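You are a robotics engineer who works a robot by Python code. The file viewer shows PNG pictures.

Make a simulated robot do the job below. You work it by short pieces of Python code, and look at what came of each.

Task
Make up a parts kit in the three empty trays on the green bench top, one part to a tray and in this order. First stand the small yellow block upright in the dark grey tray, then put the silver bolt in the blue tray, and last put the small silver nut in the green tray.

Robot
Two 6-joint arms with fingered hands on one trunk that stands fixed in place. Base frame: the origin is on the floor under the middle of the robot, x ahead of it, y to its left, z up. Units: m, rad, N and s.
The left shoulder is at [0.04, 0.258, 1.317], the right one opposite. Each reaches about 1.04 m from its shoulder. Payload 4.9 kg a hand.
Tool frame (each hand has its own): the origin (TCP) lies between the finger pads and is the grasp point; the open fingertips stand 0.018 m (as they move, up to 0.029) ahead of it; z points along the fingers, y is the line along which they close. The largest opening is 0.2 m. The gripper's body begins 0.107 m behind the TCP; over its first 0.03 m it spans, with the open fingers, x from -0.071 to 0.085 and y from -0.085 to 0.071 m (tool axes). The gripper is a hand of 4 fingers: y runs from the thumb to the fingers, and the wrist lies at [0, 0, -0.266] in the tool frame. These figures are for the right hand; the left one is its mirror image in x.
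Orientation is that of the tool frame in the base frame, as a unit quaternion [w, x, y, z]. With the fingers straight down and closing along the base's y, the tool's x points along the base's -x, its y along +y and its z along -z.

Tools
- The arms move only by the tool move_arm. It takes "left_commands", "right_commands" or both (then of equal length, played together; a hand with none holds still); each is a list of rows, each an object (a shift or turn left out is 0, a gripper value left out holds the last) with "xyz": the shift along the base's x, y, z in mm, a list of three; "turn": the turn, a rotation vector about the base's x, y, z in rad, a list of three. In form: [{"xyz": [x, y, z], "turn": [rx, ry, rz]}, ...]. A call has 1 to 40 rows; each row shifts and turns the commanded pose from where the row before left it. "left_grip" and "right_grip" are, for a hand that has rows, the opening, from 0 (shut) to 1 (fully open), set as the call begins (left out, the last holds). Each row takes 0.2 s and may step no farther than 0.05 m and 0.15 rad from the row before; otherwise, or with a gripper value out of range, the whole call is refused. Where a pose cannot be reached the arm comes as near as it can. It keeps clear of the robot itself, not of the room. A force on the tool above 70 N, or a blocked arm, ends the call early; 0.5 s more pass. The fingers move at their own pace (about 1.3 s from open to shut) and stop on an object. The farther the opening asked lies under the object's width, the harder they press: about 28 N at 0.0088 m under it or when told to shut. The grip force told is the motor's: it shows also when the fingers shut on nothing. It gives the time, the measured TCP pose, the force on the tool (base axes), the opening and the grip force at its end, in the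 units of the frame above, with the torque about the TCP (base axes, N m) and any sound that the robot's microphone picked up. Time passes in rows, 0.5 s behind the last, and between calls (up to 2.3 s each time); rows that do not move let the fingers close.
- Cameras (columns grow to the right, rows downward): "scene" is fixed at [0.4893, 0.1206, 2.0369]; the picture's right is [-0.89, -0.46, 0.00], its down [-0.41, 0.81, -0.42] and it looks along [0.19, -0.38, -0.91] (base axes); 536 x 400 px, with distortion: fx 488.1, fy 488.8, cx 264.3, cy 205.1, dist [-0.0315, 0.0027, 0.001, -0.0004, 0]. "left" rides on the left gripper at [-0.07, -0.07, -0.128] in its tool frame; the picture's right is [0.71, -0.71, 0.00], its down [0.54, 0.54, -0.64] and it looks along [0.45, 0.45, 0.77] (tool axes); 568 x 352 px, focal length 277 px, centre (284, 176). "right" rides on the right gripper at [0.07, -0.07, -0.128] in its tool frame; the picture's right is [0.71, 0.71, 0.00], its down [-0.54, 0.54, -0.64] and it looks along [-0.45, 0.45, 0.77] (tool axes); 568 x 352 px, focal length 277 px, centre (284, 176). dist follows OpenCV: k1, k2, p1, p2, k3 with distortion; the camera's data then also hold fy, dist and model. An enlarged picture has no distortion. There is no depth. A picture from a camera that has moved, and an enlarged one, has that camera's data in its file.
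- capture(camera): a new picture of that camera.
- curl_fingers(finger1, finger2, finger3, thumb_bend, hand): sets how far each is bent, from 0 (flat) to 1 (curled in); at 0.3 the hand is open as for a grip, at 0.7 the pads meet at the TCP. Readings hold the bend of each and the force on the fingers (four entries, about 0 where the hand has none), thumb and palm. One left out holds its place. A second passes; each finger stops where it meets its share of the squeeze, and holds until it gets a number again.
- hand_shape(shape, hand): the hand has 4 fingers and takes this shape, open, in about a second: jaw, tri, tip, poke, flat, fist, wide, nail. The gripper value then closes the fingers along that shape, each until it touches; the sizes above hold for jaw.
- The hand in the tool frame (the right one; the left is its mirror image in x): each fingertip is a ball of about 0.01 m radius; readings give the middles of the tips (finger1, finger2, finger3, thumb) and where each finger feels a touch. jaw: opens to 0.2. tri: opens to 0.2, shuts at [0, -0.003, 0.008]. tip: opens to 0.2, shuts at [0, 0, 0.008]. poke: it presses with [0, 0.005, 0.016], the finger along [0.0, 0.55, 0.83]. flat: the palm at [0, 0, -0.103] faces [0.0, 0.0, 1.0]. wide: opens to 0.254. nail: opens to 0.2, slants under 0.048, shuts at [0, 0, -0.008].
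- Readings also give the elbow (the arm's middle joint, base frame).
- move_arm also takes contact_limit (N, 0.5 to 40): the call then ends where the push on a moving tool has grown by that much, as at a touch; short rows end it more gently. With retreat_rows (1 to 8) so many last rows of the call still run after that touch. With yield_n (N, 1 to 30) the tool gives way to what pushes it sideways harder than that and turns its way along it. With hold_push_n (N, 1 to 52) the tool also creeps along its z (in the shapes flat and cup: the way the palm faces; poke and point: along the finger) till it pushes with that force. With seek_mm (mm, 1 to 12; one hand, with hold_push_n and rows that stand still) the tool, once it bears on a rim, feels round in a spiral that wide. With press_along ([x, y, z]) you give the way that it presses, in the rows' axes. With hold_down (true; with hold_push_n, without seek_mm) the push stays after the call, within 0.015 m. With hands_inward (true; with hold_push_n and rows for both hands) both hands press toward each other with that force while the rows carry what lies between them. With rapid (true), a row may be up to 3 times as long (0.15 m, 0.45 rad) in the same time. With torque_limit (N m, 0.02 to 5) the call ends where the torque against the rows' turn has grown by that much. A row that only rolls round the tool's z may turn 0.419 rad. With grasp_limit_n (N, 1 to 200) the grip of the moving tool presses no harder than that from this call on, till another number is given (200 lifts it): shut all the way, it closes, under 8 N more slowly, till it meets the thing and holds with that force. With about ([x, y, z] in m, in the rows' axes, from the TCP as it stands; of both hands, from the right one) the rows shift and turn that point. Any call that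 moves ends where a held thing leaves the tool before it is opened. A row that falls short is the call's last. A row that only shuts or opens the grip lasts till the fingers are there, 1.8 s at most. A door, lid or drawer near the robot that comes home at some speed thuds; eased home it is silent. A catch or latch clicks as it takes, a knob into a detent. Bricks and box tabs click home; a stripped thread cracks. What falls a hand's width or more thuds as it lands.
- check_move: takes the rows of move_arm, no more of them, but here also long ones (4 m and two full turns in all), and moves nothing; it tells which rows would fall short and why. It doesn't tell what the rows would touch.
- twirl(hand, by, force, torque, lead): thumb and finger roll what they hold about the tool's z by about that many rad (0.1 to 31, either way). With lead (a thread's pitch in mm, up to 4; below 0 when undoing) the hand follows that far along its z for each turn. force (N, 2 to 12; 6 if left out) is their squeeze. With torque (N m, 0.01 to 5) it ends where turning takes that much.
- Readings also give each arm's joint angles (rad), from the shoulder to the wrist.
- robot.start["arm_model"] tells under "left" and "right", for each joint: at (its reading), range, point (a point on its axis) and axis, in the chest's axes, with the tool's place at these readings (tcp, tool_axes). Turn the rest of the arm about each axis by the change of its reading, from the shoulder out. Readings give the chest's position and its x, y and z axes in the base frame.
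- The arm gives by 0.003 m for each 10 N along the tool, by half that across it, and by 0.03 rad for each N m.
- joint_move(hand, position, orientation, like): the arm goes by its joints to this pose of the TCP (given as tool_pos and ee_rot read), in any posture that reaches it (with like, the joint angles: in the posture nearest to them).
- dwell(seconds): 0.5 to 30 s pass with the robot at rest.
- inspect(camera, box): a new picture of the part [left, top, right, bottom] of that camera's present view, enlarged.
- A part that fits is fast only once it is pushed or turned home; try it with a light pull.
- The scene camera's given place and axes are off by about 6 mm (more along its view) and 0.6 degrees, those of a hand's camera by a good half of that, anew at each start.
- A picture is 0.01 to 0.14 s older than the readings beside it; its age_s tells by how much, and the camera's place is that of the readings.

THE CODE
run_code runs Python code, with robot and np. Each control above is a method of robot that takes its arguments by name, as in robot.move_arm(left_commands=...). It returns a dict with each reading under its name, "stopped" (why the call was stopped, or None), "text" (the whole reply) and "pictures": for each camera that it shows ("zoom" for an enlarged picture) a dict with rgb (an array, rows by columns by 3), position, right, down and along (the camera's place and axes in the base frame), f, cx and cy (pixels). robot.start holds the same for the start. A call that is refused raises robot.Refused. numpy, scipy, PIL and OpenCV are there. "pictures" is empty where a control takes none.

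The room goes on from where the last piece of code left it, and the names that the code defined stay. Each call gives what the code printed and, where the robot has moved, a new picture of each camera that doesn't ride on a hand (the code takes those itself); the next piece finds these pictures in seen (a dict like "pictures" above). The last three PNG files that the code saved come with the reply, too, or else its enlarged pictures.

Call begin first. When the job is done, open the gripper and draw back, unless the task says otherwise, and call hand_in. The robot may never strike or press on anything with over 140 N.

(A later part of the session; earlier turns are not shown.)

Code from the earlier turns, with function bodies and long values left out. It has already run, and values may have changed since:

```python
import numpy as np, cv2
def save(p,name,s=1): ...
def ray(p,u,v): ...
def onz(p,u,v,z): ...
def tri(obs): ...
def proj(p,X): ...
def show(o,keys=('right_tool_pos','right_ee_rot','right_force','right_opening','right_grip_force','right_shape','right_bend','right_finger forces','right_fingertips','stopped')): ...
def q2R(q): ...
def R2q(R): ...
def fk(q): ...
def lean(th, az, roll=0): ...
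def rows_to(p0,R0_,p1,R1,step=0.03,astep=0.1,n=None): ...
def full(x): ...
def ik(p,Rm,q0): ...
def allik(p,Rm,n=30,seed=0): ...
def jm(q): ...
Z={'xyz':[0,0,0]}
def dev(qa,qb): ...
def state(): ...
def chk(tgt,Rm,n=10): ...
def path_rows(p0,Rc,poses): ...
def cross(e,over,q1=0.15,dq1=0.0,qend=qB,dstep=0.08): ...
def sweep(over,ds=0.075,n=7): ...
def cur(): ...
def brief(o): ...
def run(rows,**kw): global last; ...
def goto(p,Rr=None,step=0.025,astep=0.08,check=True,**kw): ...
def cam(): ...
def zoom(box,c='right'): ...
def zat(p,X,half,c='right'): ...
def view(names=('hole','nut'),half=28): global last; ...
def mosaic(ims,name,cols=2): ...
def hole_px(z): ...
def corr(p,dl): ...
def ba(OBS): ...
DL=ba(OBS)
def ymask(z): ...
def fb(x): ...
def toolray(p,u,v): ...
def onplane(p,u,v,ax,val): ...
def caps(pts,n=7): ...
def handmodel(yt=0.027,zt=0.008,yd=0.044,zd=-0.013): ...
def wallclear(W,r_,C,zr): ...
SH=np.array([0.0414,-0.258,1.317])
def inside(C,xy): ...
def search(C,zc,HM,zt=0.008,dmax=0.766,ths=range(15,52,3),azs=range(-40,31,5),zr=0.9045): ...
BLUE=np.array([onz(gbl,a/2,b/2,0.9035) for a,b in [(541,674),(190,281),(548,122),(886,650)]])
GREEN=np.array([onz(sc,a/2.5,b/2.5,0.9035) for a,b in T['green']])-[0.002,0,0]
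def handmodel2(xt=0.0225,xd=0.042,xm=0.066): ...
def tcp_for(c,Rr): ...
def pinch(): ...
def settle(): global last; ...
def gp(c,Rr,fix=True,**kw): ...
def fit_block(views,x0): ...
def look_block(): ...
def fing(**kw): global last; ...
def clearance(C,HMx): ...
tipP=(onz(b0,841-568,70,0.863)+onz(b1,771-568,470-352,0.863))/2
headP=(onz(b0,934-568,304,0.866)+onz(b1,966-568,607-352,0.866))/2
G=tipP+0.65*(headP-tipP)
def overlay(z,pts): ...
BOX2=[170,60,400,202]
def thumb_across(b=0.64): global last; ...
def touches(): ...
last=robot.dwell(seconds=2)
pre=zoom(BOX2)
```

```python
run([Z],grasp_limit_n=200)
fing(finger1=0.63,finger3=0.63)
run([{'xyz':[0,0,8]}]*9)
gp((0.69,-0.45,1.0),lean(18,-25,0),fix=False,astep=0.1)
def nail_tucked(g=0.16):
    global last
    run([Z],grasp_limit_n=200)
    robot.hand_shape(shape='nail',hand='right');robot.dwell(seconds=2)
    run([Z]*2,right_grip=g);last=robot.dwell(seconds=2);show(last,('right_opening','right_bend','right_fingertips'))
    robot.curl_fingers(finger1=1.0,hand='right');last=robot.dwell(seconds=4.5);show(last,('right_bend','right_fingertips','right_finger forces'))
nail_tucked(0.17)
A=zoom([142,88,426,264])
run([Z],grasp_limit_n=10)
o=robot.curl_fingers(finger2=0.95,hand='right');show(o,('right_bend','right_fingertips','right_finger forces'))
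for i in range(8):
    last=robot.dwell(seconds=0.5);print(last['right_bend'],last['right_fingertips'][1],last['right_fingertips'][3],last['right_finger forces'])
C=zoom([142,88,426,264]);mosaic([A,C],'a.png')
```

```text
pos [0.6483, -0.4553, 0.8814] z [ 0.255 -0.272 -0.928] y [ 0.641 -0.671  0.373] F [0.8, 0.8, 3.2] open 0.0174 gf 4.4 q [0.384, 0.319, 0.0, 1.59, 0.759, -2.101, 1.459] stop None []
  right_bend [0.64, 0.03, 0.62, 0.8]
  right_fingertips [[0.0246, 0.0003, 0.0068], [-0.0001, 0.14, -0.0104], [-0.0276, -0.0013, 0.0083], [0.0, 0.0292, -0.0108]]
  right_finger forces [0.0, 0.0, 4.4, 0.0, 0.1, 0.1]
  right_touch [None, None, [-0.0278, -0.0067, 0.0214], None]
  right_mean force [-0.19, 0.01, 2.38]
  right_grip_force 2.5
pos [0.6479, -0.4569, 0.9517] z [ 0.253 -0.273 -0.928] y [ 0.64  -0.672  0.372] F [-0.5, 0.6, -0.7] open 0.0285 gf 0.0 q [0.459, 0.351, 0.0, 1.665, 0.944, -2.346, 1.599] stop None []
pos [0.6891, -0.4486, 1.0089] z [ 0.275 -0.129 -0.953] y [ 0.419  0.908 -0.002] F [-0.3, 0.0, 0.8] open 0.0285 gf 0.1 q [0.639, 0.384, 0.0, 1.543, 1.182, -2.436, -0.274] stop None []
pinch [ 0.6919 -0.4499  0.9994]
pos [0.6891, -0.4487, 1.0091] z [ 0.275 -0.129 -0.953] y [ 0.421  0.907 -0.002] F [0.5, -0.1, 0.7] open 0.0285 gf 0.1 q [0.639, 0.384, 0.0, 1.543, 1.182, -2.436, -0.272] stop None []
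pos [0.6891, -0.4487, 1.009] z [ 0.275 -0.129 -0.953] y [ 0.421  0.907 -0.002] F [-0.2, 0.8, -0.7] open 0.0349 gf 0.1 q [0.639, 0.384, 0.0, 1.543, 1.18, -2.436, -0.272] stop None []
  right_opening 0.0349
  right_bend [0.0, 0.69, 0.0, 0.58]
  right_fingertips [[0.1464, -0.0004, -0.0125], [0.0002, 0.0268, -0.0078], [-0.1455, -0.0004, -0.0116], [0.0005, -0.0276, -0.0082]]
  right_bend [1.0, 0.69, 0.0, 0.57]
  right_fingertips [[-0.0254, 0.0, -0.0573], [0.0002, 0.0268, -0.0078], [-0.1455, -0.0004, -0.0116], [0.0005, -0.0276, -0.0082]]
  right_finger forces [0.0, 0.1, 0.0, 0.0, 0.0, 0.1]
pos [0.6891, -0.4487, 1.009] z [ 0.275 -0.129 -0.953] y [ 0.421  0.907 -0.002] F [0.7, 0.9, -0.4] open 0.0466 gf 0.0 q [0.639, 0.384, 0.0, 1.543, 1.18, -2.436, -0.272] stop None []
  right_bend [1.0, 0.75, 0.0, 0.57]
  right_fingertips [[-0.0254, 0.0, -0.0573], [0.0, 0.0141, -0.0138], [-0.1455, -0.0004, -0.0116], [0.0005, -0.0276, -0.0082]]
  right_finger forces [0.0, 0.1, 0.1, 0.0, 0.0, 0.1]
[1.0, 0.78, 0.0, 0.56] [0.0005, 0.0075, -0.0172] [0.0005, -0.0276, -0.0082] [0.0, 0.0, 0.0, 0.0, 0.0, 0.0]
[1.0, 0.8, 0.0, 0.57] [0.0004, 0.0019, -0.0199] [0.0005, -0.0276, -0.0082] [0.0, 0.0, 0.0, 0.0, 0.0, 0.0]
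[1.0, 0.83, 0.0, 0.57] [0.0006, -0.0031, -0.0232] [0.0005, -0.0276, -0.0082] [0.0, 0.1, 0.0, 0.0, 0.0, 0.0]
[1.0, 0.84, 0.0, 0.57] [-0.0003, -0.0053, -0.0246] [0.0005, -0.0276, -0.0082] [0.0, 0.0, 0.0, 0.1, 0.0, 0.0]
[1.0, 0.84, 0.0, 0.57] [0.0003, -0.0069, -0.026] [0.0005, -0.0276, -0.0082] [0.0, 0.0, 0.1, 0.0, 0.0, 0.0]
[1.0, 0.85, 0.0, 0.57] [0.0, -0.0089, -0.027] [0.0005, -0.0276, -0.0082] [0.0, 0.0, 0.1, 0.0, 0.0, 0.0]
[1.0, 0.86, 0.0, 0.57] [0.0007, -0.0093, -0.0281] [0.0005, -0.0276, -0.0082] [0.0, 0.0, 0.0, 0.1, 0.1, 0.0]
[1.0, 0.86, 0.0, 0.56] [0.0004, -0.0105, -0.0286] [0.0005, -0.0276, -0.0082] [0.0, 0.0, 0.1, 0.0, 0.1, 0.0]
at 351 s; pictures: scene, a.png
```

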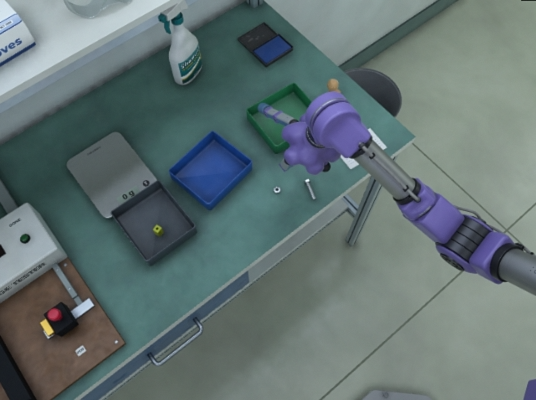

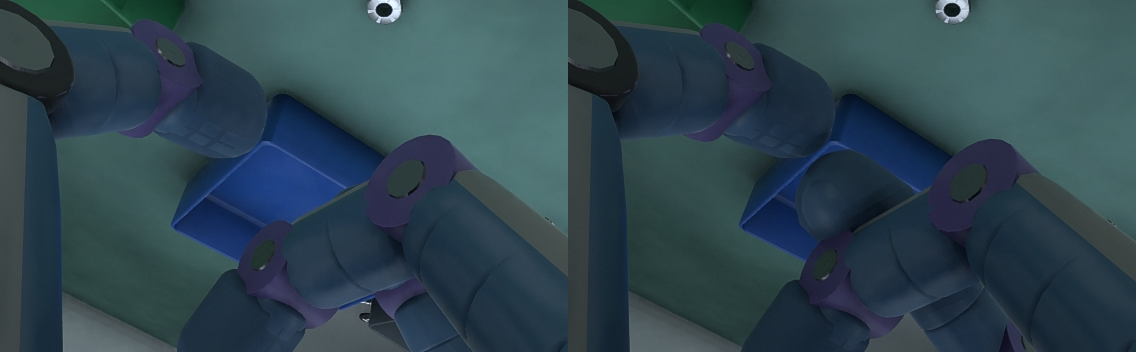

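```python
nail_tucked(0.155)
A=zoom([142,88,426,264])
run([Z],grasp_limit_n=10)
o=robot.curl_fingers(finger2=0.82,hand='right');show(o,('right_bend','right_fingertips','right_finger forces'))
for i in range(6):
    last=robot.dwell(seconds=0.5);print(last['right_bend'],last['right_fingertips'][1],last['right_fingertips'][3],last['right_finger forces'])
C=zoom([142,88,426,264]);mosaic([A,C],'a.png');save(C,'b.png',2)
```

```text
pos [0.6891, -0.4487, 1.009] z [ 0.275 -0.129 -0.953] y [ 0.421  0.907 -0.002] F [0.9, -0.8, -0.1] open 0.0519 gf 0.1 q [0.639, 0.384, 0.0, 1.543, 1.18, -2.436, -0.272] stop None []
pos [0.6891, -0.4487, 1.009] z [ 0.275 -0.129 -0.953] y [ 0.421  0.907 -0.002] F [0.5, 0.0, -0.1] open 0.0309 gf 0.1 q [0.639, 0.384, 0.0, 1.543, 1.18, -2.436, -0.272] stop None []
  right_opening 0.0308
  right_bend [0.0, 0.7, 0.0, 0.59]
  right_fingertips [[0.1455, -0.0001, -0.0134], [-0.0002, 0.0247, -0.008], [-0.1433, -0.0001, -0.0101], [0.0001, -0.0251, -0.0079]]
  right_bend [1.0, 0.7, 0.0, 0.58]
  right_fingertips [[-0.0256, 0.0002, -0.0576], [-0.0002, 0.0247, -0.008], [-0.1412, -0.0004, -0.01], [0.0001, -0.0251, -0.0079]]
  right_finger forces [0.0, 0.1, 0.0, 0.0, 0.1, 0.1]
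pos [0.6891, -0.4487, 1.009] z [ 0.275 -0.129 -0.953] y [ 0.421  0.907 -0.002] F [0.6, 0.4, 0.8] open 0.0458 gf 0.1 q [0.639, 0.384, 0.0, 1.543, 1.18, -2.436, -0.272] stop None []
  right_bend [1.0, 0.73, 0.0, 0.58]
  right_fingertips [[-0.0256, 0.0002, -0.0576], [-0.0001, 0.0156, -0.0071], [-0.1412, -0.0004, -0.01], [0.0001, -0.0251, -0.0079]]
  right_finger forces [0.1, 0.1, 0.0, 0.1, 0.0, 0.0]
[1.0, 0.74, 0.0, 0.57] [0.0005, 0.0124, -0.0066] [0.0001, -0.0251, -0.0079] [0.0, 0.0, 0.0, 0.1, 0.0, 0.0]
[1.0, 0.75, 0.0, 0.58] [-0.0005, 0.0074, -0.0063] [0.0001, -0.0251, -0.0079] [0.1, 0.1, 0.0, 0.0, 0.0, 0.1]
[1.0, 0.76, 0.0, 0.58] [0.0005, 0.0026, -0.0059] [0.0001, -0.0251, -0.0079] [0.0, 0.0, 0.1, 0.1, 0.0, 0.0]
[1.0, 0.77, 0.0, 0.58] [0.0002, -0.0014, -0.0065] [0.0001, -0.0251, -0.0079] [0.0, 0.0, 0.1, 0.0, 0.1, 0.0]
[1.0, 0.79, 0.0, 0.58] [0.0001, -0.0069, -0.0103] [0.0001, -0.0251, -0.0079] [0.0, 0.0, 0.0, 0.1, 0.1, 0.1]
[1.0, 0.8, 0.0, 0.57] [0.0006, -0.0107, -0.0114] [0.0002, -0.0263, -0.0073] [0.1, 0.0, 0.1, 0.0, 0.1, 0.0]
at 371 s; pictures: scene, a.png, b.png
```

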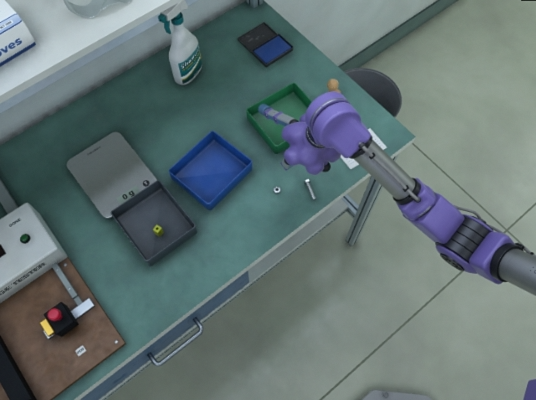

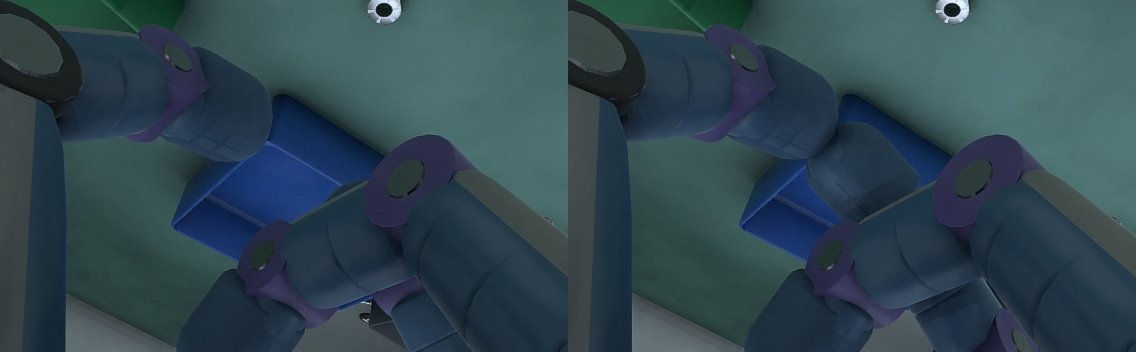

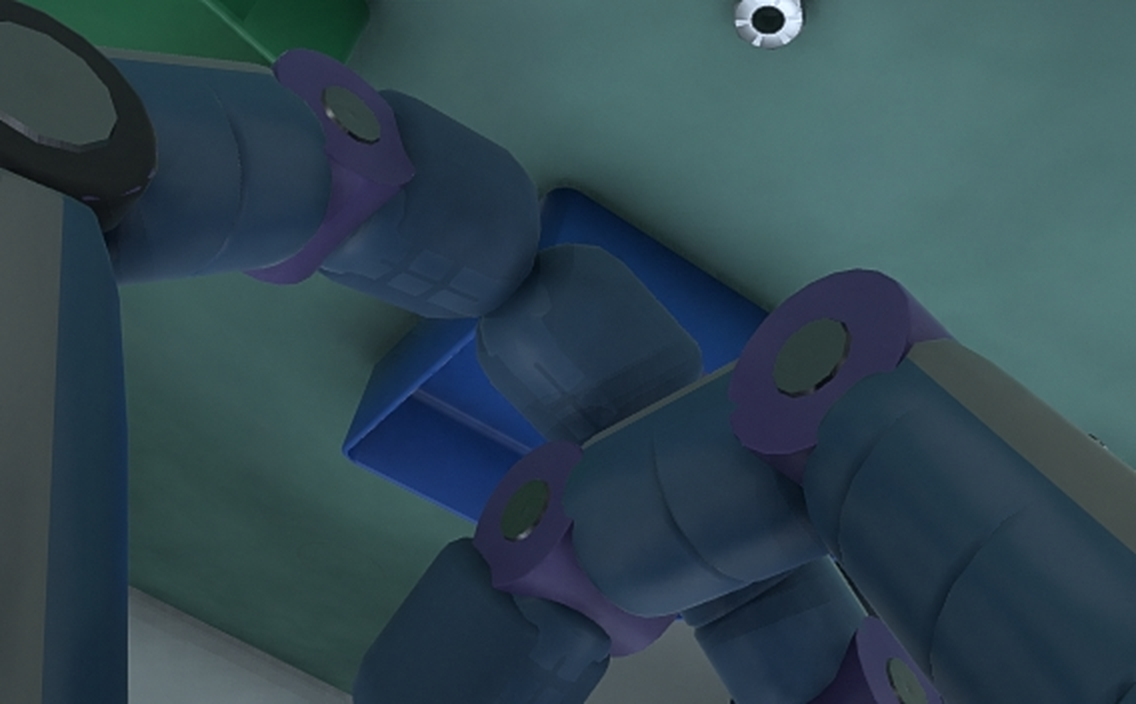

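```python
def handmodel3(part):
    M=caps([((0,-.025,-.008),.011),((0,-.051,-.014),.0125),((0,-.074,-.047),.013),((0,-.057,-.108),.013)])
    M+=caps([((0,.003,-.0065),.011),((0,.028,-.017),.0125),((0,.056,-.047),.013),((0,.057,-.108),.013)])
    M+=caps([((0,.025,.0),.011),((0,.046,-.014),.0125),((0,.068,-.047),.013)])
    M+=caps([((.057,0,-.108),.013),((.041,0,-.054),.013),((.002,0,-.047),.0125),((-.026,0,-.057),.011)])
    M+=[np.r_[.072,-.075,-.132,.028]]+[np.r_[.06*np.cos(a),.06*np.sin(a),-.13,.027] for a in np.linspace(0,6.28,12)]
    if part=='bolt': M+=caps([((.030,-.011,-.005),.005),((-.02,-.011,-.005),.009)])
    return np.array(M)
def search3(C,HM,ths,azs,dmax=0.769,marg=0.003):
    cx,cy=C.mean(0)[:2];c0=np.array([0,-.011,-.005])
    for th in ths:
      b=None
      for az in azs:
        Rr=lean(th,az);Wl=(HM[:,:3]-c0)@Rr.T
        for x in np.arange(cx-0.075,cx+0.02,0.005):
          for y in np.arange(cy-0.04,cy+0.05,0.005):
            if inside(C,np.array([x,y])).min()<0.02: continue
            for zc in np.arange(0.869,0.90 if b is None else b[0],0.002):
                c=np.array([x,y,zc])
                if np.linalg.norm(c-Rr@c0-0.266*Rr[:,2]-SH)>dmax: continue
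                W=Wl+c
                if wallclear(W,HM[:,3],C,0.9035).min()>marg:
                    if all(inside(C,w[:2]).min()>0 for w in W[W[:,2]<0.895][::3]):
                        b=(zc,th,az,x,y,inside(C,c[:2]).round(3));break
      if b: print(round(b[0],4),b[1],b[2],round(b[3],3),round(b[4],3),b[5])
print('blue');search3(BLUE,handmodel3('bolt'),range(14,40,4),range(-30,31,10))
print('green');search3(GREEN,handmodel3('nut'),range(6,34,4),range(-65,6,10))
```

```text
blue
0.887 22 -10 0.87 -0.382 [0.106 0.073 0.038 0.091]
0.889 26 -10 0.87 -0.377 [0.107 0.078 0.037 0.086]
0.891 30 -10 0.87 -0.372 [0.108 0.083 0.035 0.081]
0.889 34 -10 0.915 -0.397 [0.058 0.07  0.085 0.094]
0.891 38 10 0.92 -0.392 [0.055 0.076 0.089 0.088]
green
0.881 14 -25 0.764 -0.613 [0.114 0.079 0.029 0.089]
0.883 18 -25 0.764 -0.613 [0.114 0.079 0.029 0.089]
0.885 22 -25 0.764 -0.613 [0.114 0.079 0.029 0.089]
0.881 26 -15 0.809 -0.638 [0.062 0.077 0.08  0.09 ]
0.879 30 -5 0.819 -0.633 [0.055 0.086 0.087 0.081]
at 371 s; pictures: none, as the robot has not moved
```

```python
def nail_tucked(g=0.155):
    global last
    run([Z],grasp_limit_n=200)
    robot.hand_shape(shape='nail',hand='right');robot.dwell(seconds=3)
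    run([Z]*2,right_grip=g);last=robot.dwell(seconds=2);show(last,('right_opening','right_bend','right_fingertips'))
    robot.curl_fingers(finger3=1.0,hand='right');last=robot.dwell(seconds=4.5);show(last,('right_bend','right_fingertips','right_finger forces'))
robot.curl_fingers(finger2=0.62,hand='right');robot.dwell(seconds=1.5)
nail_tucked()
ZT=-0.005
def tcp_for(c,Rr): return np.array(c)-Rr@OFF
def pinch():
    P,Rr=cur();return P+Rr@OFF
OFF=np.array([0,-0.007,-0.005])
RT=lean(0,-46.5,0)
gp((G[0],G[1],0.93),RT,fix=False);settle()
p=cam();z=zoom([170,30,400,172]);save(p,'a.png',2);save(overlay(z,[tipP,headP,G]),'b.png',2)
```

```text
pos [0.6891, -0.4487, 1.009] z [ 0.275 -0.129 -0.953] y [ 0.421  0.907 -0.002] F [0.9, -0.1, 0.1] open 0.0464 gf 0.0 q [0.639, 0.384, 0.0, 1.543, 1.18, -2.436, -0.272] stop None []
pos [0.6891, -0.4487, 1.009] z [ 0.275 -0.129 -0.953] y [ 0.421  0.907 -0.002] F [-0.4, -0.3, 0.9] open 0.0317 gf 0.1 q [0.639, 0.384, 0.0, 1.543, 1.18, -2.436, -0.272] stop None []
  right_opening 0.0317
  right_bend [0.0, 0.7, 0.0, 0.59]
  right_fingertips [[0.1456, -0.0008, -0.0122], [-0.0003, 0.0252, -0.0073], [-0.1454, 0.0001, -0.013], [0.0001, -0.0264, -0.0074]]
  right_bend [0.0, 0.7, 1.0, 0.58]
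  right_fingertips [[0.1456, -0.0008, -0.0122], [-0.0003, 0.0252, -0.0073], [0.0258, -0.0006, -0.0565], [0.0, -0.0251, -0.0077]]
  right_finger forces [0.0, 0.1, 0.1, 0.0, 0.0, 0.0]
pos [0.6559, -0.4554, 0.9279] z [ 0.003  0.001 -1.   ] y [0.723 0.691 0.003] F [-0.3, 0.3, -0.3] open 0.1331 gf 0.0 q [0.674, 0.389, 0.0, 1.274, 1.377, -2.581, 0.166] stop None []
pinch [ 0.6508 -0.4602  0.9329]
at 392 s; pictures: scene, a.png, b.png
```

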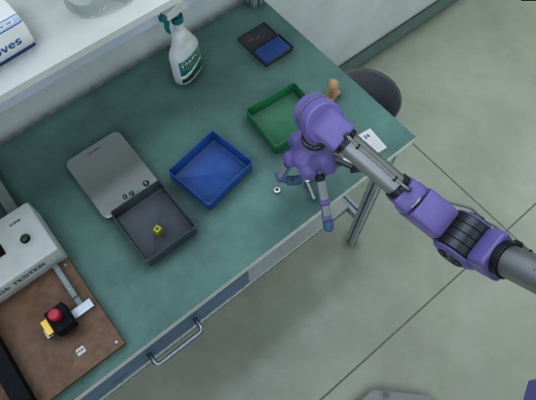

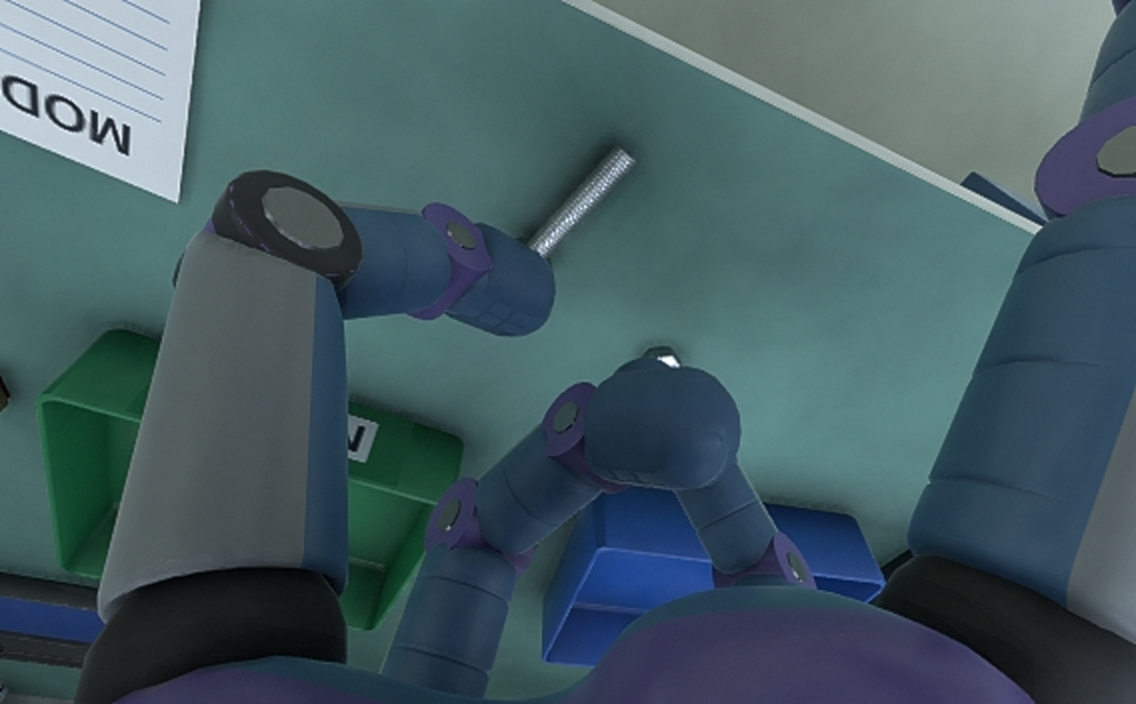

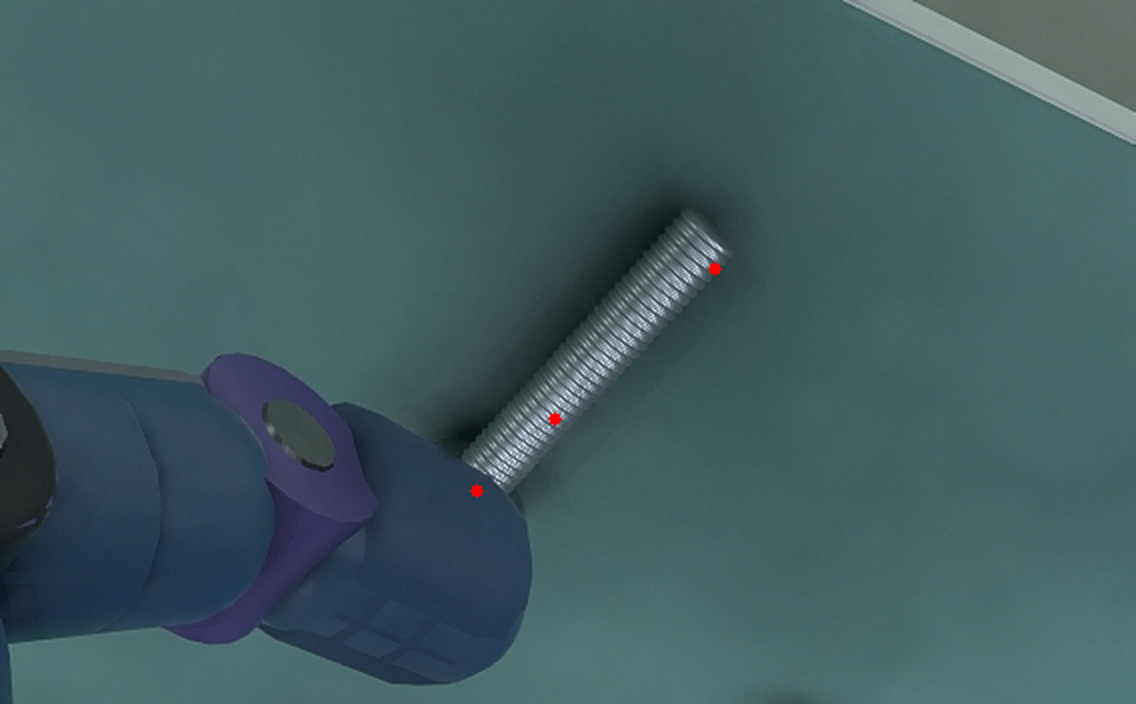

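```python
q=corr(z,DL)
t1=onz(q,708/2,232/2,0.8648);h1=onz(q,487/2,477/2,0.8675)
ax=(h1-t1)/np.linalg.norm(h1-t1);azb=np.degrees(np.arctan2(ax[1],ax[0]));print(t1,h1,azb)
tipP=t1;headP=t1+0.05*ax;G=t1+0.0325*ax;print(G)
RT=lean(0,azb,0)
gp((G[0],G[1],0.886),RT,step=0.008)
z=zoom([170,60,400,202]);save(overlay(z,[tipP,headP,G]),'b.png',2)
```

```text
[ 0.6227 -0.4366  0.8648] [ 0.6598 -0.4696  0.8675] -41.72687648920535
[ 0.6469 -0.4582  0.8666]
pos [0.6504, -0.4531, 0.8786] z [-0.003  0.003 -1.   ] y [0.667 0.745 0.   ] F [0.3, -1.2, -0.5] open 0.1331 gf 0.1 q [0.616, 0.377, 0.0, 1.246, 1.237, -2.409, -0.045] stop None []
pos [0.6528, -0.4523, 0.8795] z [-0.002  0.001 -1.   ] y [ 0.667  0.745 -0.001] F [0.7, 0.9, 0.8] open 0.133 gf 0.1 q [0.623, 0.374, 0.0, 1.241, 1.237, -2.414, -0.044] stop None []
pos [0.652, -0.4533, 0.8815] z [-0.002  0.001 -1.   ] y [ 0.667  0.745 -0.001] F [0.3, 0.6, -1.4] open 0.133 gf 0.1 q [0.62, 0.375, 0.0, 1.248, 1.244, -2.419, -0.038] stop None []
pinch [ 0.6475 -0.4585  0.8864]
at 397 s; pictures: scene, b.png
```

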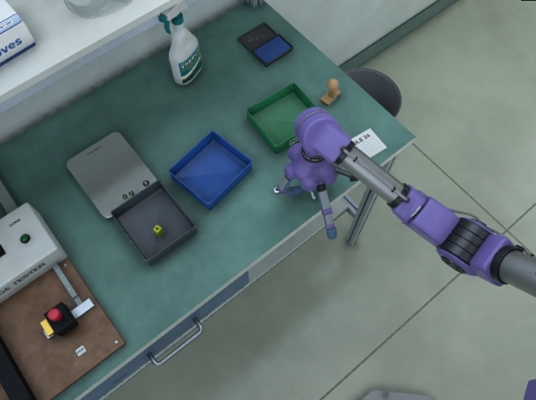

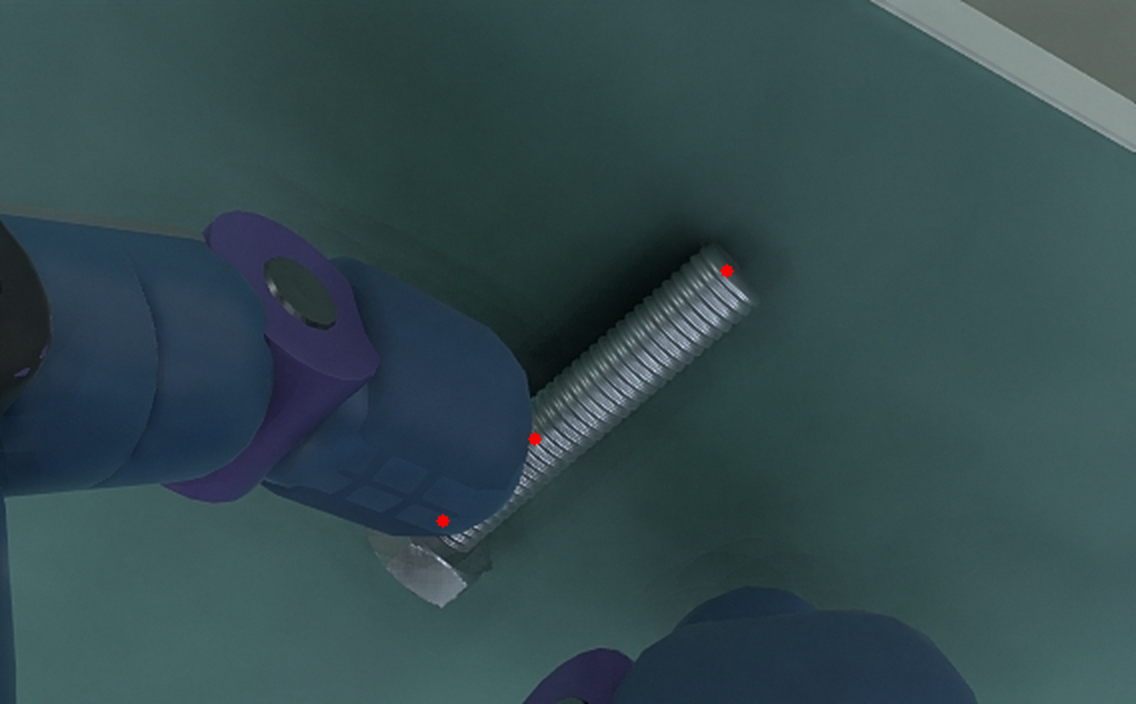

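```python
run([{'xyz':[0,0,-2.5]}]*4,contact_limit=3)
o=run([{'xyz':[0,0,-1]}]*14,contact_limit=2.5);settle();print(pinch());touches()
z=zoom([170,60,400,202]);save(overlay(z,[tipP,headP,G]),'b.png',2)
```

```text
pos [0.6527, -0.452, 0.8716] z [-0.003  0.003 -1.   ] y [0.667 0.745 0.   ] F [-0.8, 0.9, 0.0] open 0.1331 gf 0.0 q [0.614, 0.372, 0.0, 1.232, 1.215, -2.381, -0.07] stop None []
pos [0.6525, -0.4529, 0.8619] z [-0.002  0.001 -1.   ] y [ 0.667  0.745 -0.001] F [0.5, 0.4, 1.1] open 0.1331 gf 0.6 q [0.609, 0.368, 0.0, 1.216, 1.182, -2.342, -0.099] stop stopped in row 13 (right hand): the force on the tool changed by as much as was asked; the commanded pose now lies on the row's line, as far along as the tool got []
[ 0.6478 -0.4582  0.8669]
  right_tool_pos [0.6525, -0.453, 0.8619]
  right_bend [0.0, 0.7, 1.0, 0.58]
  right_fingertips [[0.1456, -0.0008, -0.0122], [-0.0003, 0.0252, -0.0073], [0.0258, -0.0006, -0.0565], [0.0008, -0.0246, -0.0079]]
  right_finger forces [0.1, 0.0, 0.0, 0.0, 0.7, 0.0]
  right_touch [None, None, None, [-0.0022, -0.0198, 0.0025]]
  right_mean force [0.07, 0.29, 1.05]
  base touch [array([ 0.6409, -0.4692,  0.8594])]
at 402 s; pictures: scene, b.png
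```

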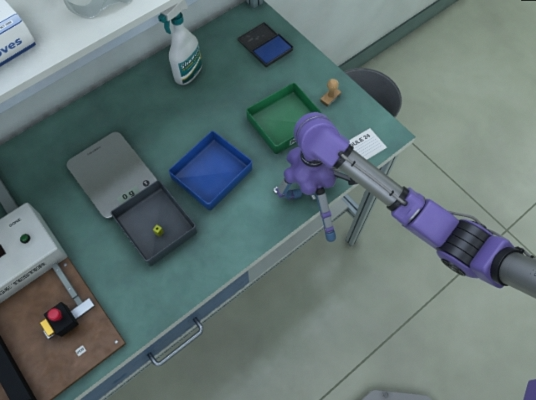

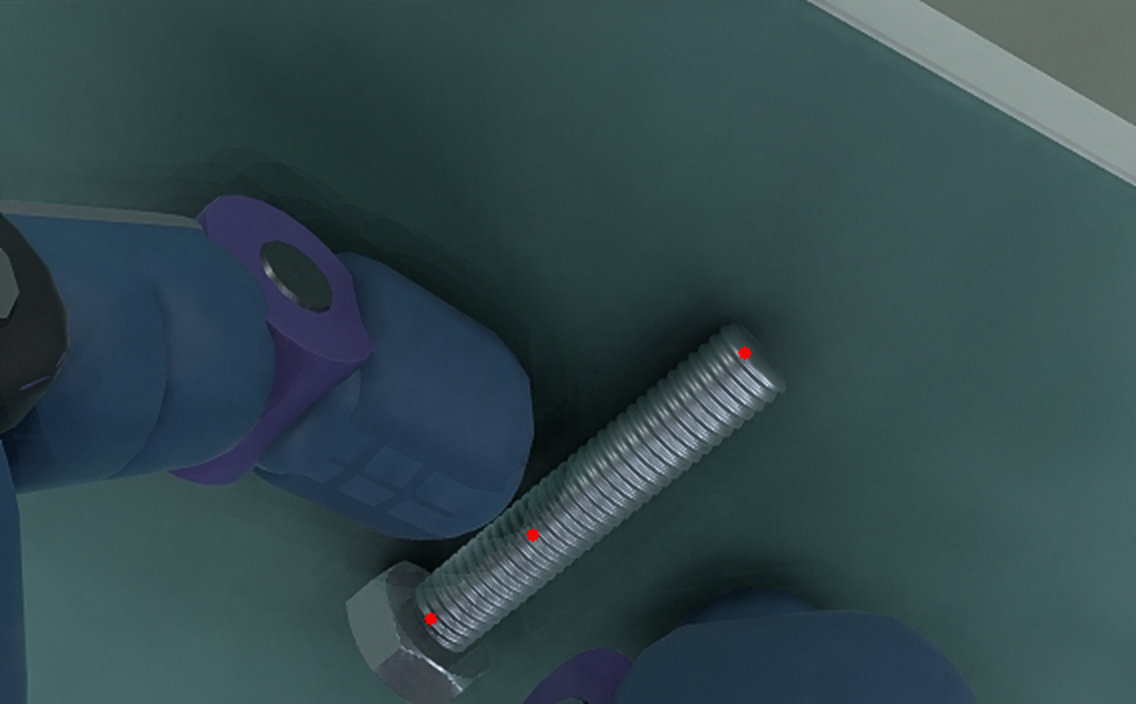

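```python
run([Z],grasp_limit_n=14)
last=robot.curl_fingers(finger2=0.825,hand='right');touches()
for i in range(3):
    last=robot.dwell(seconds=1);touches()
pre=zoom(BOX2);save(overlay(pre,[tipP,headP,G]),'b.png',2)
```

```text
pos [0.6525, -0.453, 0.8619] z [-0.002  0.001 -1.   ] y [ 0.667  0.745 -0.001] F [-0.4, 0.3, 0.8] open 0.1331 gf 0.6 q [0.609, 0.368, 0.0, 1.216, 1.182, -2.342, -0.099] stop None []
  right_tool_pos [0.6524, -0.4532, 0.8621]
  right_bend [0.0, 0.74, 1.0, 0.58]
  right_fingertips [[0.1456, -0.0008, -0.0122], [0.0013, 0.0123, -0.0078], [0.0258, -0.0006, -0.0565], [0.0008, -0.0246, -0.0079]]
  right_finger forces [0.1, 0.8, 0.0, 0.0, 0.4, 0.0]
  right_touch [None, [0.0005, 0.0117, 0.0023], None, [-0.0029, -0.0193, 0.0018]]
  right_mean force [0.12, 0.44, 1.55]
  base touch [array([ 0.6598, -0.4441,  0.8598]), array([ 0.6417, -0.4695,  0.8603])]
  right_tool_pos [0.6525, -0.4529, 0.8621]
  right_bend [0.0, 0.77, 1.0, 0.58]
  right_fingertips [[0.1456, -0.0008, -0.0122], [0.0012, 0.001, -0.0081], [0.0258, -0.0006, -0.0565], [-0.0007, -0.0265, -0.0085]]
  right_finger forces [0.0, 2.1, 0.0, 0.0, 1.7, 0.0]
  right_touch [None, [-0.0004, -0.0063, -0.0026], None, [-0.0008, -0.0174, -0.0028]]
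  right_mean force [0.19, 0.12, 1.15]
  base touch [array([ 0.6486, -0.4579,  0.8647]), array([ 0.6415, -0.4664,  0.8649])]
  right_tool_pos [0.6519, -0.452, 0.8637]
  right_bend [0.0, 0.77, 1.0, 0.57]
  right_fingertips [[0.1456, -0.0008, -0.0122], [-0.001, -0.0023, -0.0081], [0.0258, -0.0006, -0.0565], [-0.0001, -0.027, -0.0076]]
  right_finger forces [0.0, 5.9, 0.0, 0.0, 4.0, 0.0]
  right_touch [None, [0.0001, -0.0102, -0.0029], None, [-0.0017, -0.0202, -0.0039]]
  right_mean force [0.64, 0.8, 3.33]
  base touch [array([ 0.645 , -0.4595,  0.8666]), array([ 0.6397, -0.4682,  0.8676])]
  right_tool_pos [0.6519, -0.4522, 0.8637]
  right_bend [0.0, 0.77, 1.0, 0.57]
  right_fingertips [[0.1456, -0.0008, -0.0122], [-0.0004, -0.0025, -0.0072], [0.0258, -0.0006, -0.0565], [-0.0001, -0.027, -0.0076]]
  right_finger forces [0.0, 5.6, 0.1, 0.0, 4.3, 0.1]
  right_touch [None, [0.0001, -0.0089, -0.0027], None, [-0.0013, -0.02, -0.0029]]
  right_mean force [1.01, 0.59, 3.86]
  base touch [array([ 0.6459, -0.4587,  0.8664]), array([ 0.6395, -0.4679,  0.8667])]
at 406 s; pictures: scene, b.png
```

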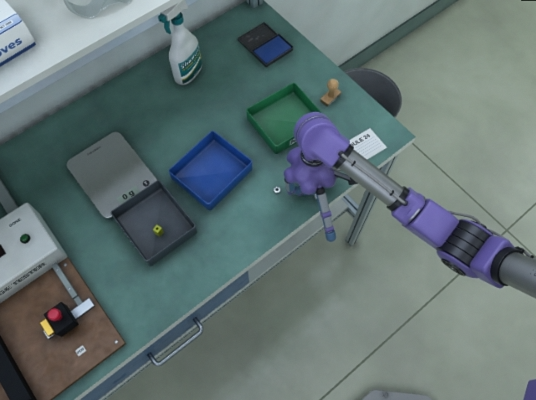

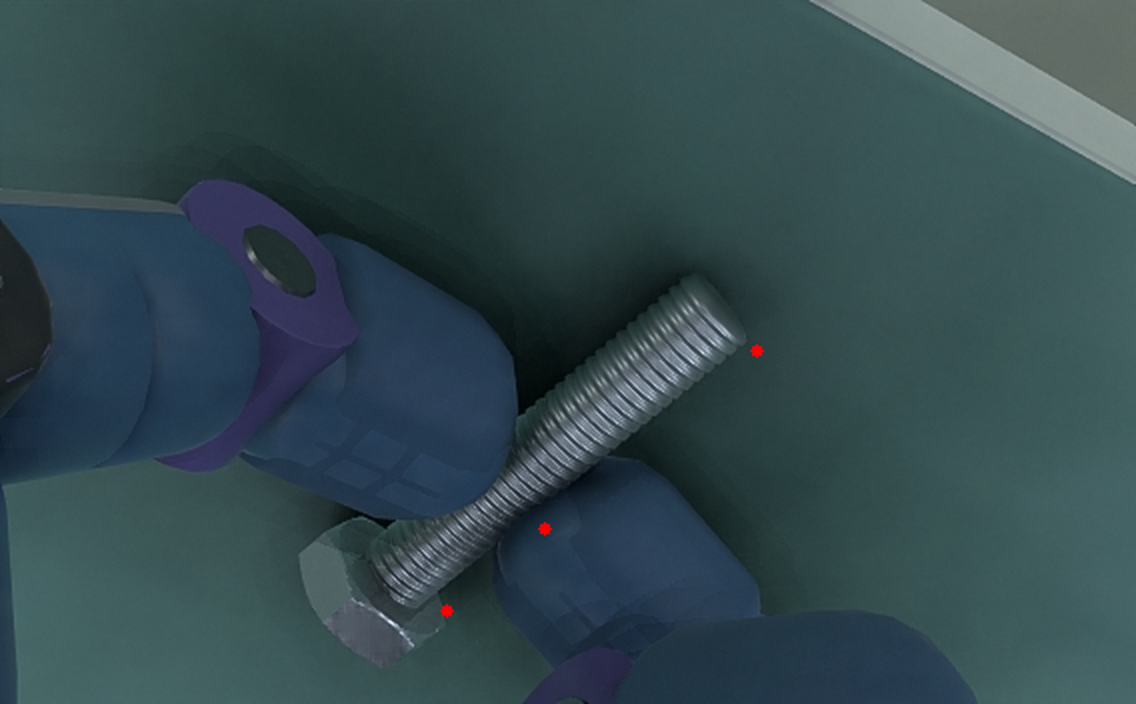

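```python
run([{'xyz':[0,0,2]}]*5);last=robot.dwell(seconds=1.0);touches()
a=zoom(BOX2)
last=robot.dwell(seconds=4.0);touches()
b=zoom(BOX2);mosaic([pre,a,b],'a.png')
```

```text
pos [0.6528, -0.4524, 0.8706] z [-0.002  0.001 -1.   ] y [ 0.668  0.744 -0.001] F [0.3, 1.3, -0.5] open 0.1333 gf 0.8 q [0.614, 0.372, 0.0, 1.23, 1.211, -2.377, -0.072] stop None []
  right_tool_pos [0.6529, -0.4525, 0.8708]
  right_bend [0.0, 0.78, 1.0, 0.57]
  right_fingertips [[0.1456, -0.0008, -0.0122], [-0.0008, -0.0058, -0.0081], [0.0258, -0.0006, -0.0565], [-0.0001, -0.0261, -0.007]]
  right_finger forces [0.0, 1.0, 0.1, 0.0, 0.9, 0.0]
  right_touch [None, [-0.0037, -0.0121, 0.0021], None, [-0.0061, -0.0211, 0.0031]]
  right_mean force [-0.22, 0.08, -0.36]
  base touch [array([ 0.6476, -0.464 ,  0.8687]), array([ 0.6433, -0.4723,  0.8677])]
  right_tool_pos [0.6528, -0.4525, 0.8709]
  right_bend [0.0, 0.78, 1.0, 0.57]
  right_fingertips [[0.1456, -0.0008, -0.0122], [-0.0008, -0.0058, -0.0081], [0.0258, -0.0006, -0.0565], [-0.0001, -0.0261, -0.007]]
  right_finger forces [0.0, 1.3, 0.0, 0.0, 1.2, 0.1]
  right_touch [None, [-0.0037, -0.0103, 0.0027], None, [-0.0062, -0.0211, 0.0032]]
  right_mean force [0.13, 0.08, 0.2]
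  base touch [array([ 0.6487, -0.4626,  0.8682]), array([ 0.6433, -0.4723,  0.8677])]
at 413 s; pictures: scene, a.png
```

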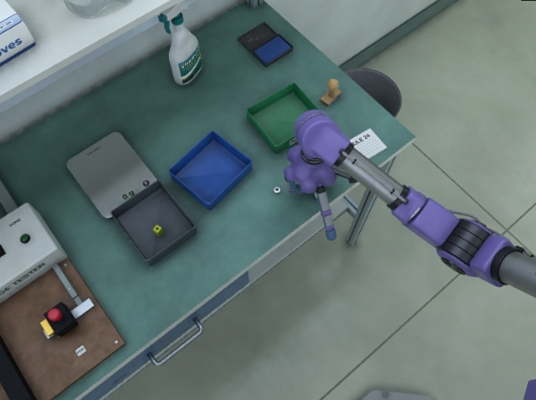

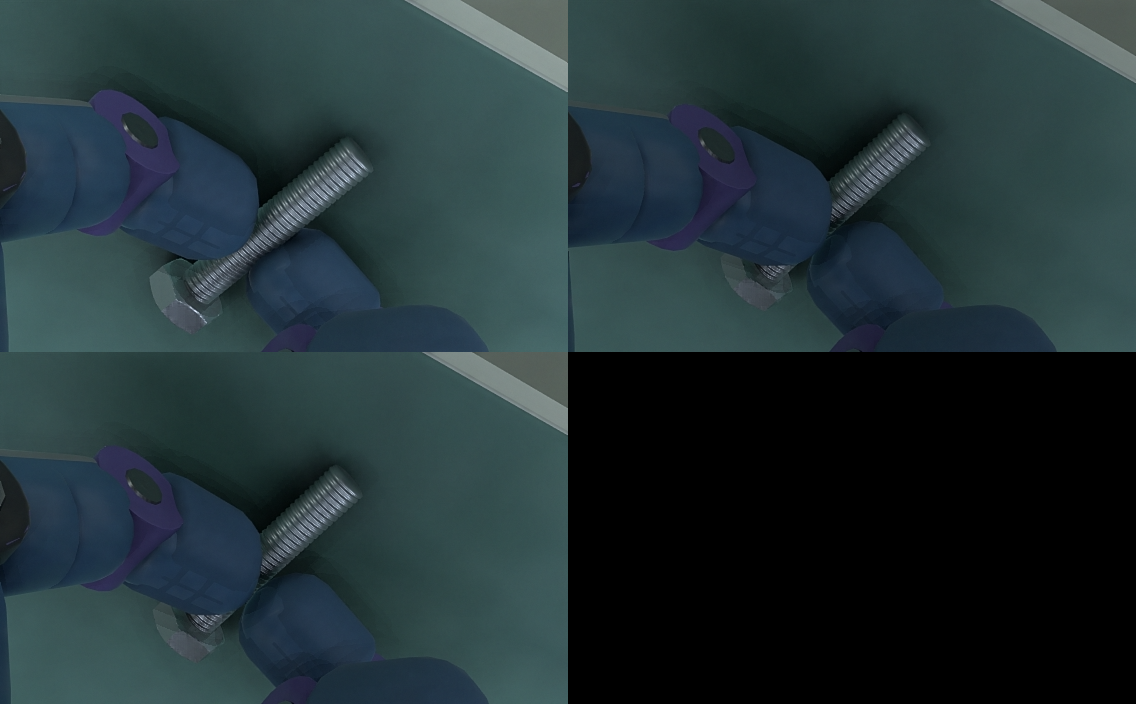

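```python
run([{'xyz':[0,0,2]}]*3);last=robot.dwell(seconds=3.0);touches()
c=zoom(BOX2);mosaic([b,c],'a.png');save(c,'b.png',2)
```

```text
pos [0.6514, -0.4536, 0.8741] z [ 0.  0. -1.] y [0.668 0.744 0.   ] F [-0.9, 0.2, 0.6] open 0.1334 gf 0.1 q [0.616, 0.374, 0.0, 1.236, 1.22, -2.389, -0.061] stop stopped in row 3 (right hand): the held thing left the tool; the commanded pose is now the measured one []
  right_tool_pos [0.6514, -0.4535, 0.8741]
  right_bend [0.0, 0.79, 1.0, 0.57]
  right_fingertips [[0.1456, -0.0008, -0.0122], [0.0, -0.0067, -0.0089], [0.0258, -0.0006, -0.0565], [0.0003, -0.0243, -0.0085]]
  right_finger forces [0.0, 0.1, 0.0, 0.1, 0.1, 0.0]
  right_touch None
  right_mean force [-0.14, 0.09, -0.09]
at 417 s; pictures: scene, a.png, b.png
```

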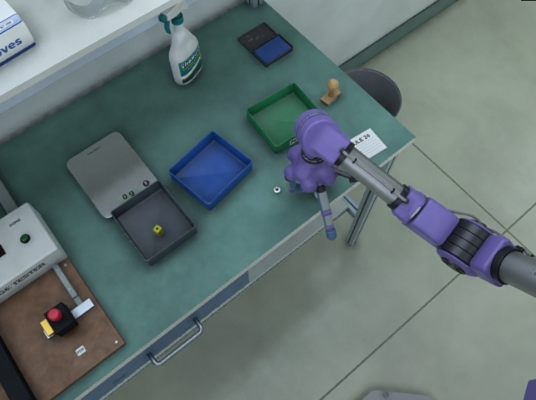

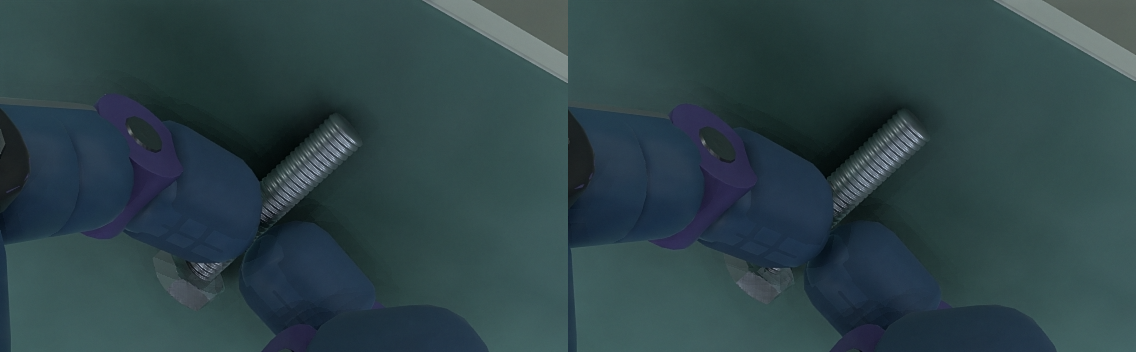

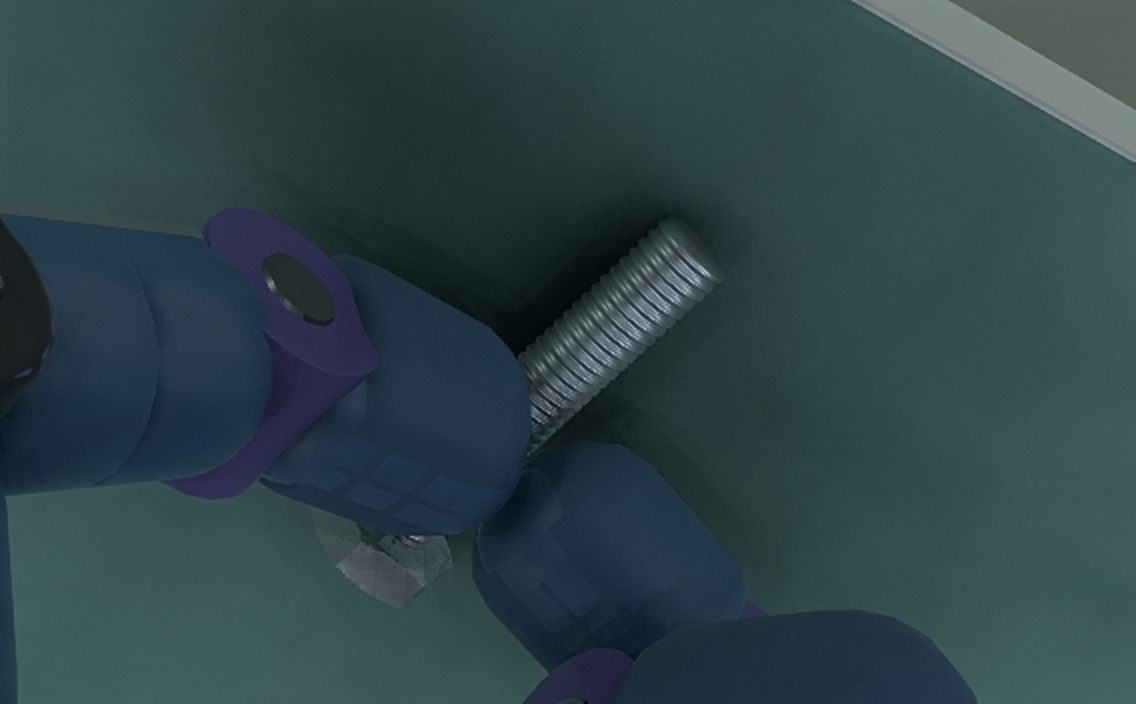

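```python
def reset_nail(g=0.155):
    gp((0.68,-0.45,0.99),lean(14,-35,0),fix=False,astep=0.1)
    robot.curl_fingers(finger2=0.62,hand='right');robot.dwell(seconds=1.0)
    nail_tucked(g)
run([{'xyz':[0,0,8]}]*5)
reset_nail()
gp((G[0]+0.01,G[1]+0.01,0.93),RT,fix=False);settle()
z=zoom([170,30,400,172]);save(overlay(z,[tipP,headP,G]),'b.png',2)
```

```text
pos [0.6521, -0.4537, 0.9146] z [-0.001  0.003 -1.   ] y [0.67  0.742 0.001] F [0.0, 0.2, 0.8] open 0.1334 gf 0.1 q [0.648, 0.389, 0.0, 1.283, 1.356, -2.548, 0.068] stop None []
pos [0.686, -0.4439, 0.9849] z [ 0.194 -0.138 -0.971] y [ 0.574  0.819 -0.002] F [0.0, -0.8, 0.5] open 0.1334 gf 0.0 q [0.658, 0.34, 0.0, 1.468, 1.157, -2.494, -0.082] stop None []
pinch [ 0.681  -0.4489  0.9898]
pos [0.6858, -0.4437, 0.9846] z [ 0.192 -0.138 -0.972] y [ 0.574  0.819 -0.003] F [0.0, 0.3, -1.1] open 0.1334 gf 0.0 q [0.658, 0.34, 0.0, 1.468, 1.157, -2.494, -0.08] stop None []
pos [0.6858, -0.4437, 0.9846] z [ 0.192 -0.138 -0.972] y [ 0.574  0.819 -0.003] F [-0.1, -0.4, -0.3] open 0.0312 gf 0.1 q [0.658, 0.34, 0.0, 1.468, 1.157, -2.494, -0.08] stop None []
  right_opening 0.0312
  right_bend [0.0, 0.7, 0.0, 0.59]
  right_fingertips [[0.1456, -0.0008, -0.0122], [0.0001, 0.0244, -0.0078], [-0.1437, 0.0005, -0.0115], [0.0003, -0.0256, -0.0083]]
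  right_bend [0.0, 0.7, 0.95, 0.58]
  right_fingertips [[0.1456, -0.0008, -0.0122], [0.0001, 0.0244, -0.0078], [0.0268, -0.0003, -0.0453], [0.0002, -0.0248, -0.0082]]
  right_finger forces [0.0, 0.1, 0.0, 0.0, 0.0, 0.0]
pos [0.6599, -0.4441, 0.9245] z [ 0.007 -0.005 -1.   ] y [0.666 0.746 0.001] F [-0.4, -0.6, -0.2] open 0.1327 gf 0.0 q [0.675, 0.363, 0.0, 1.279, 1.344, -2.573, 0.086] stop None []
pinch [ 0.6552 -0.4493  0.9295]
at 440 s; pictures: scene, b.png
```

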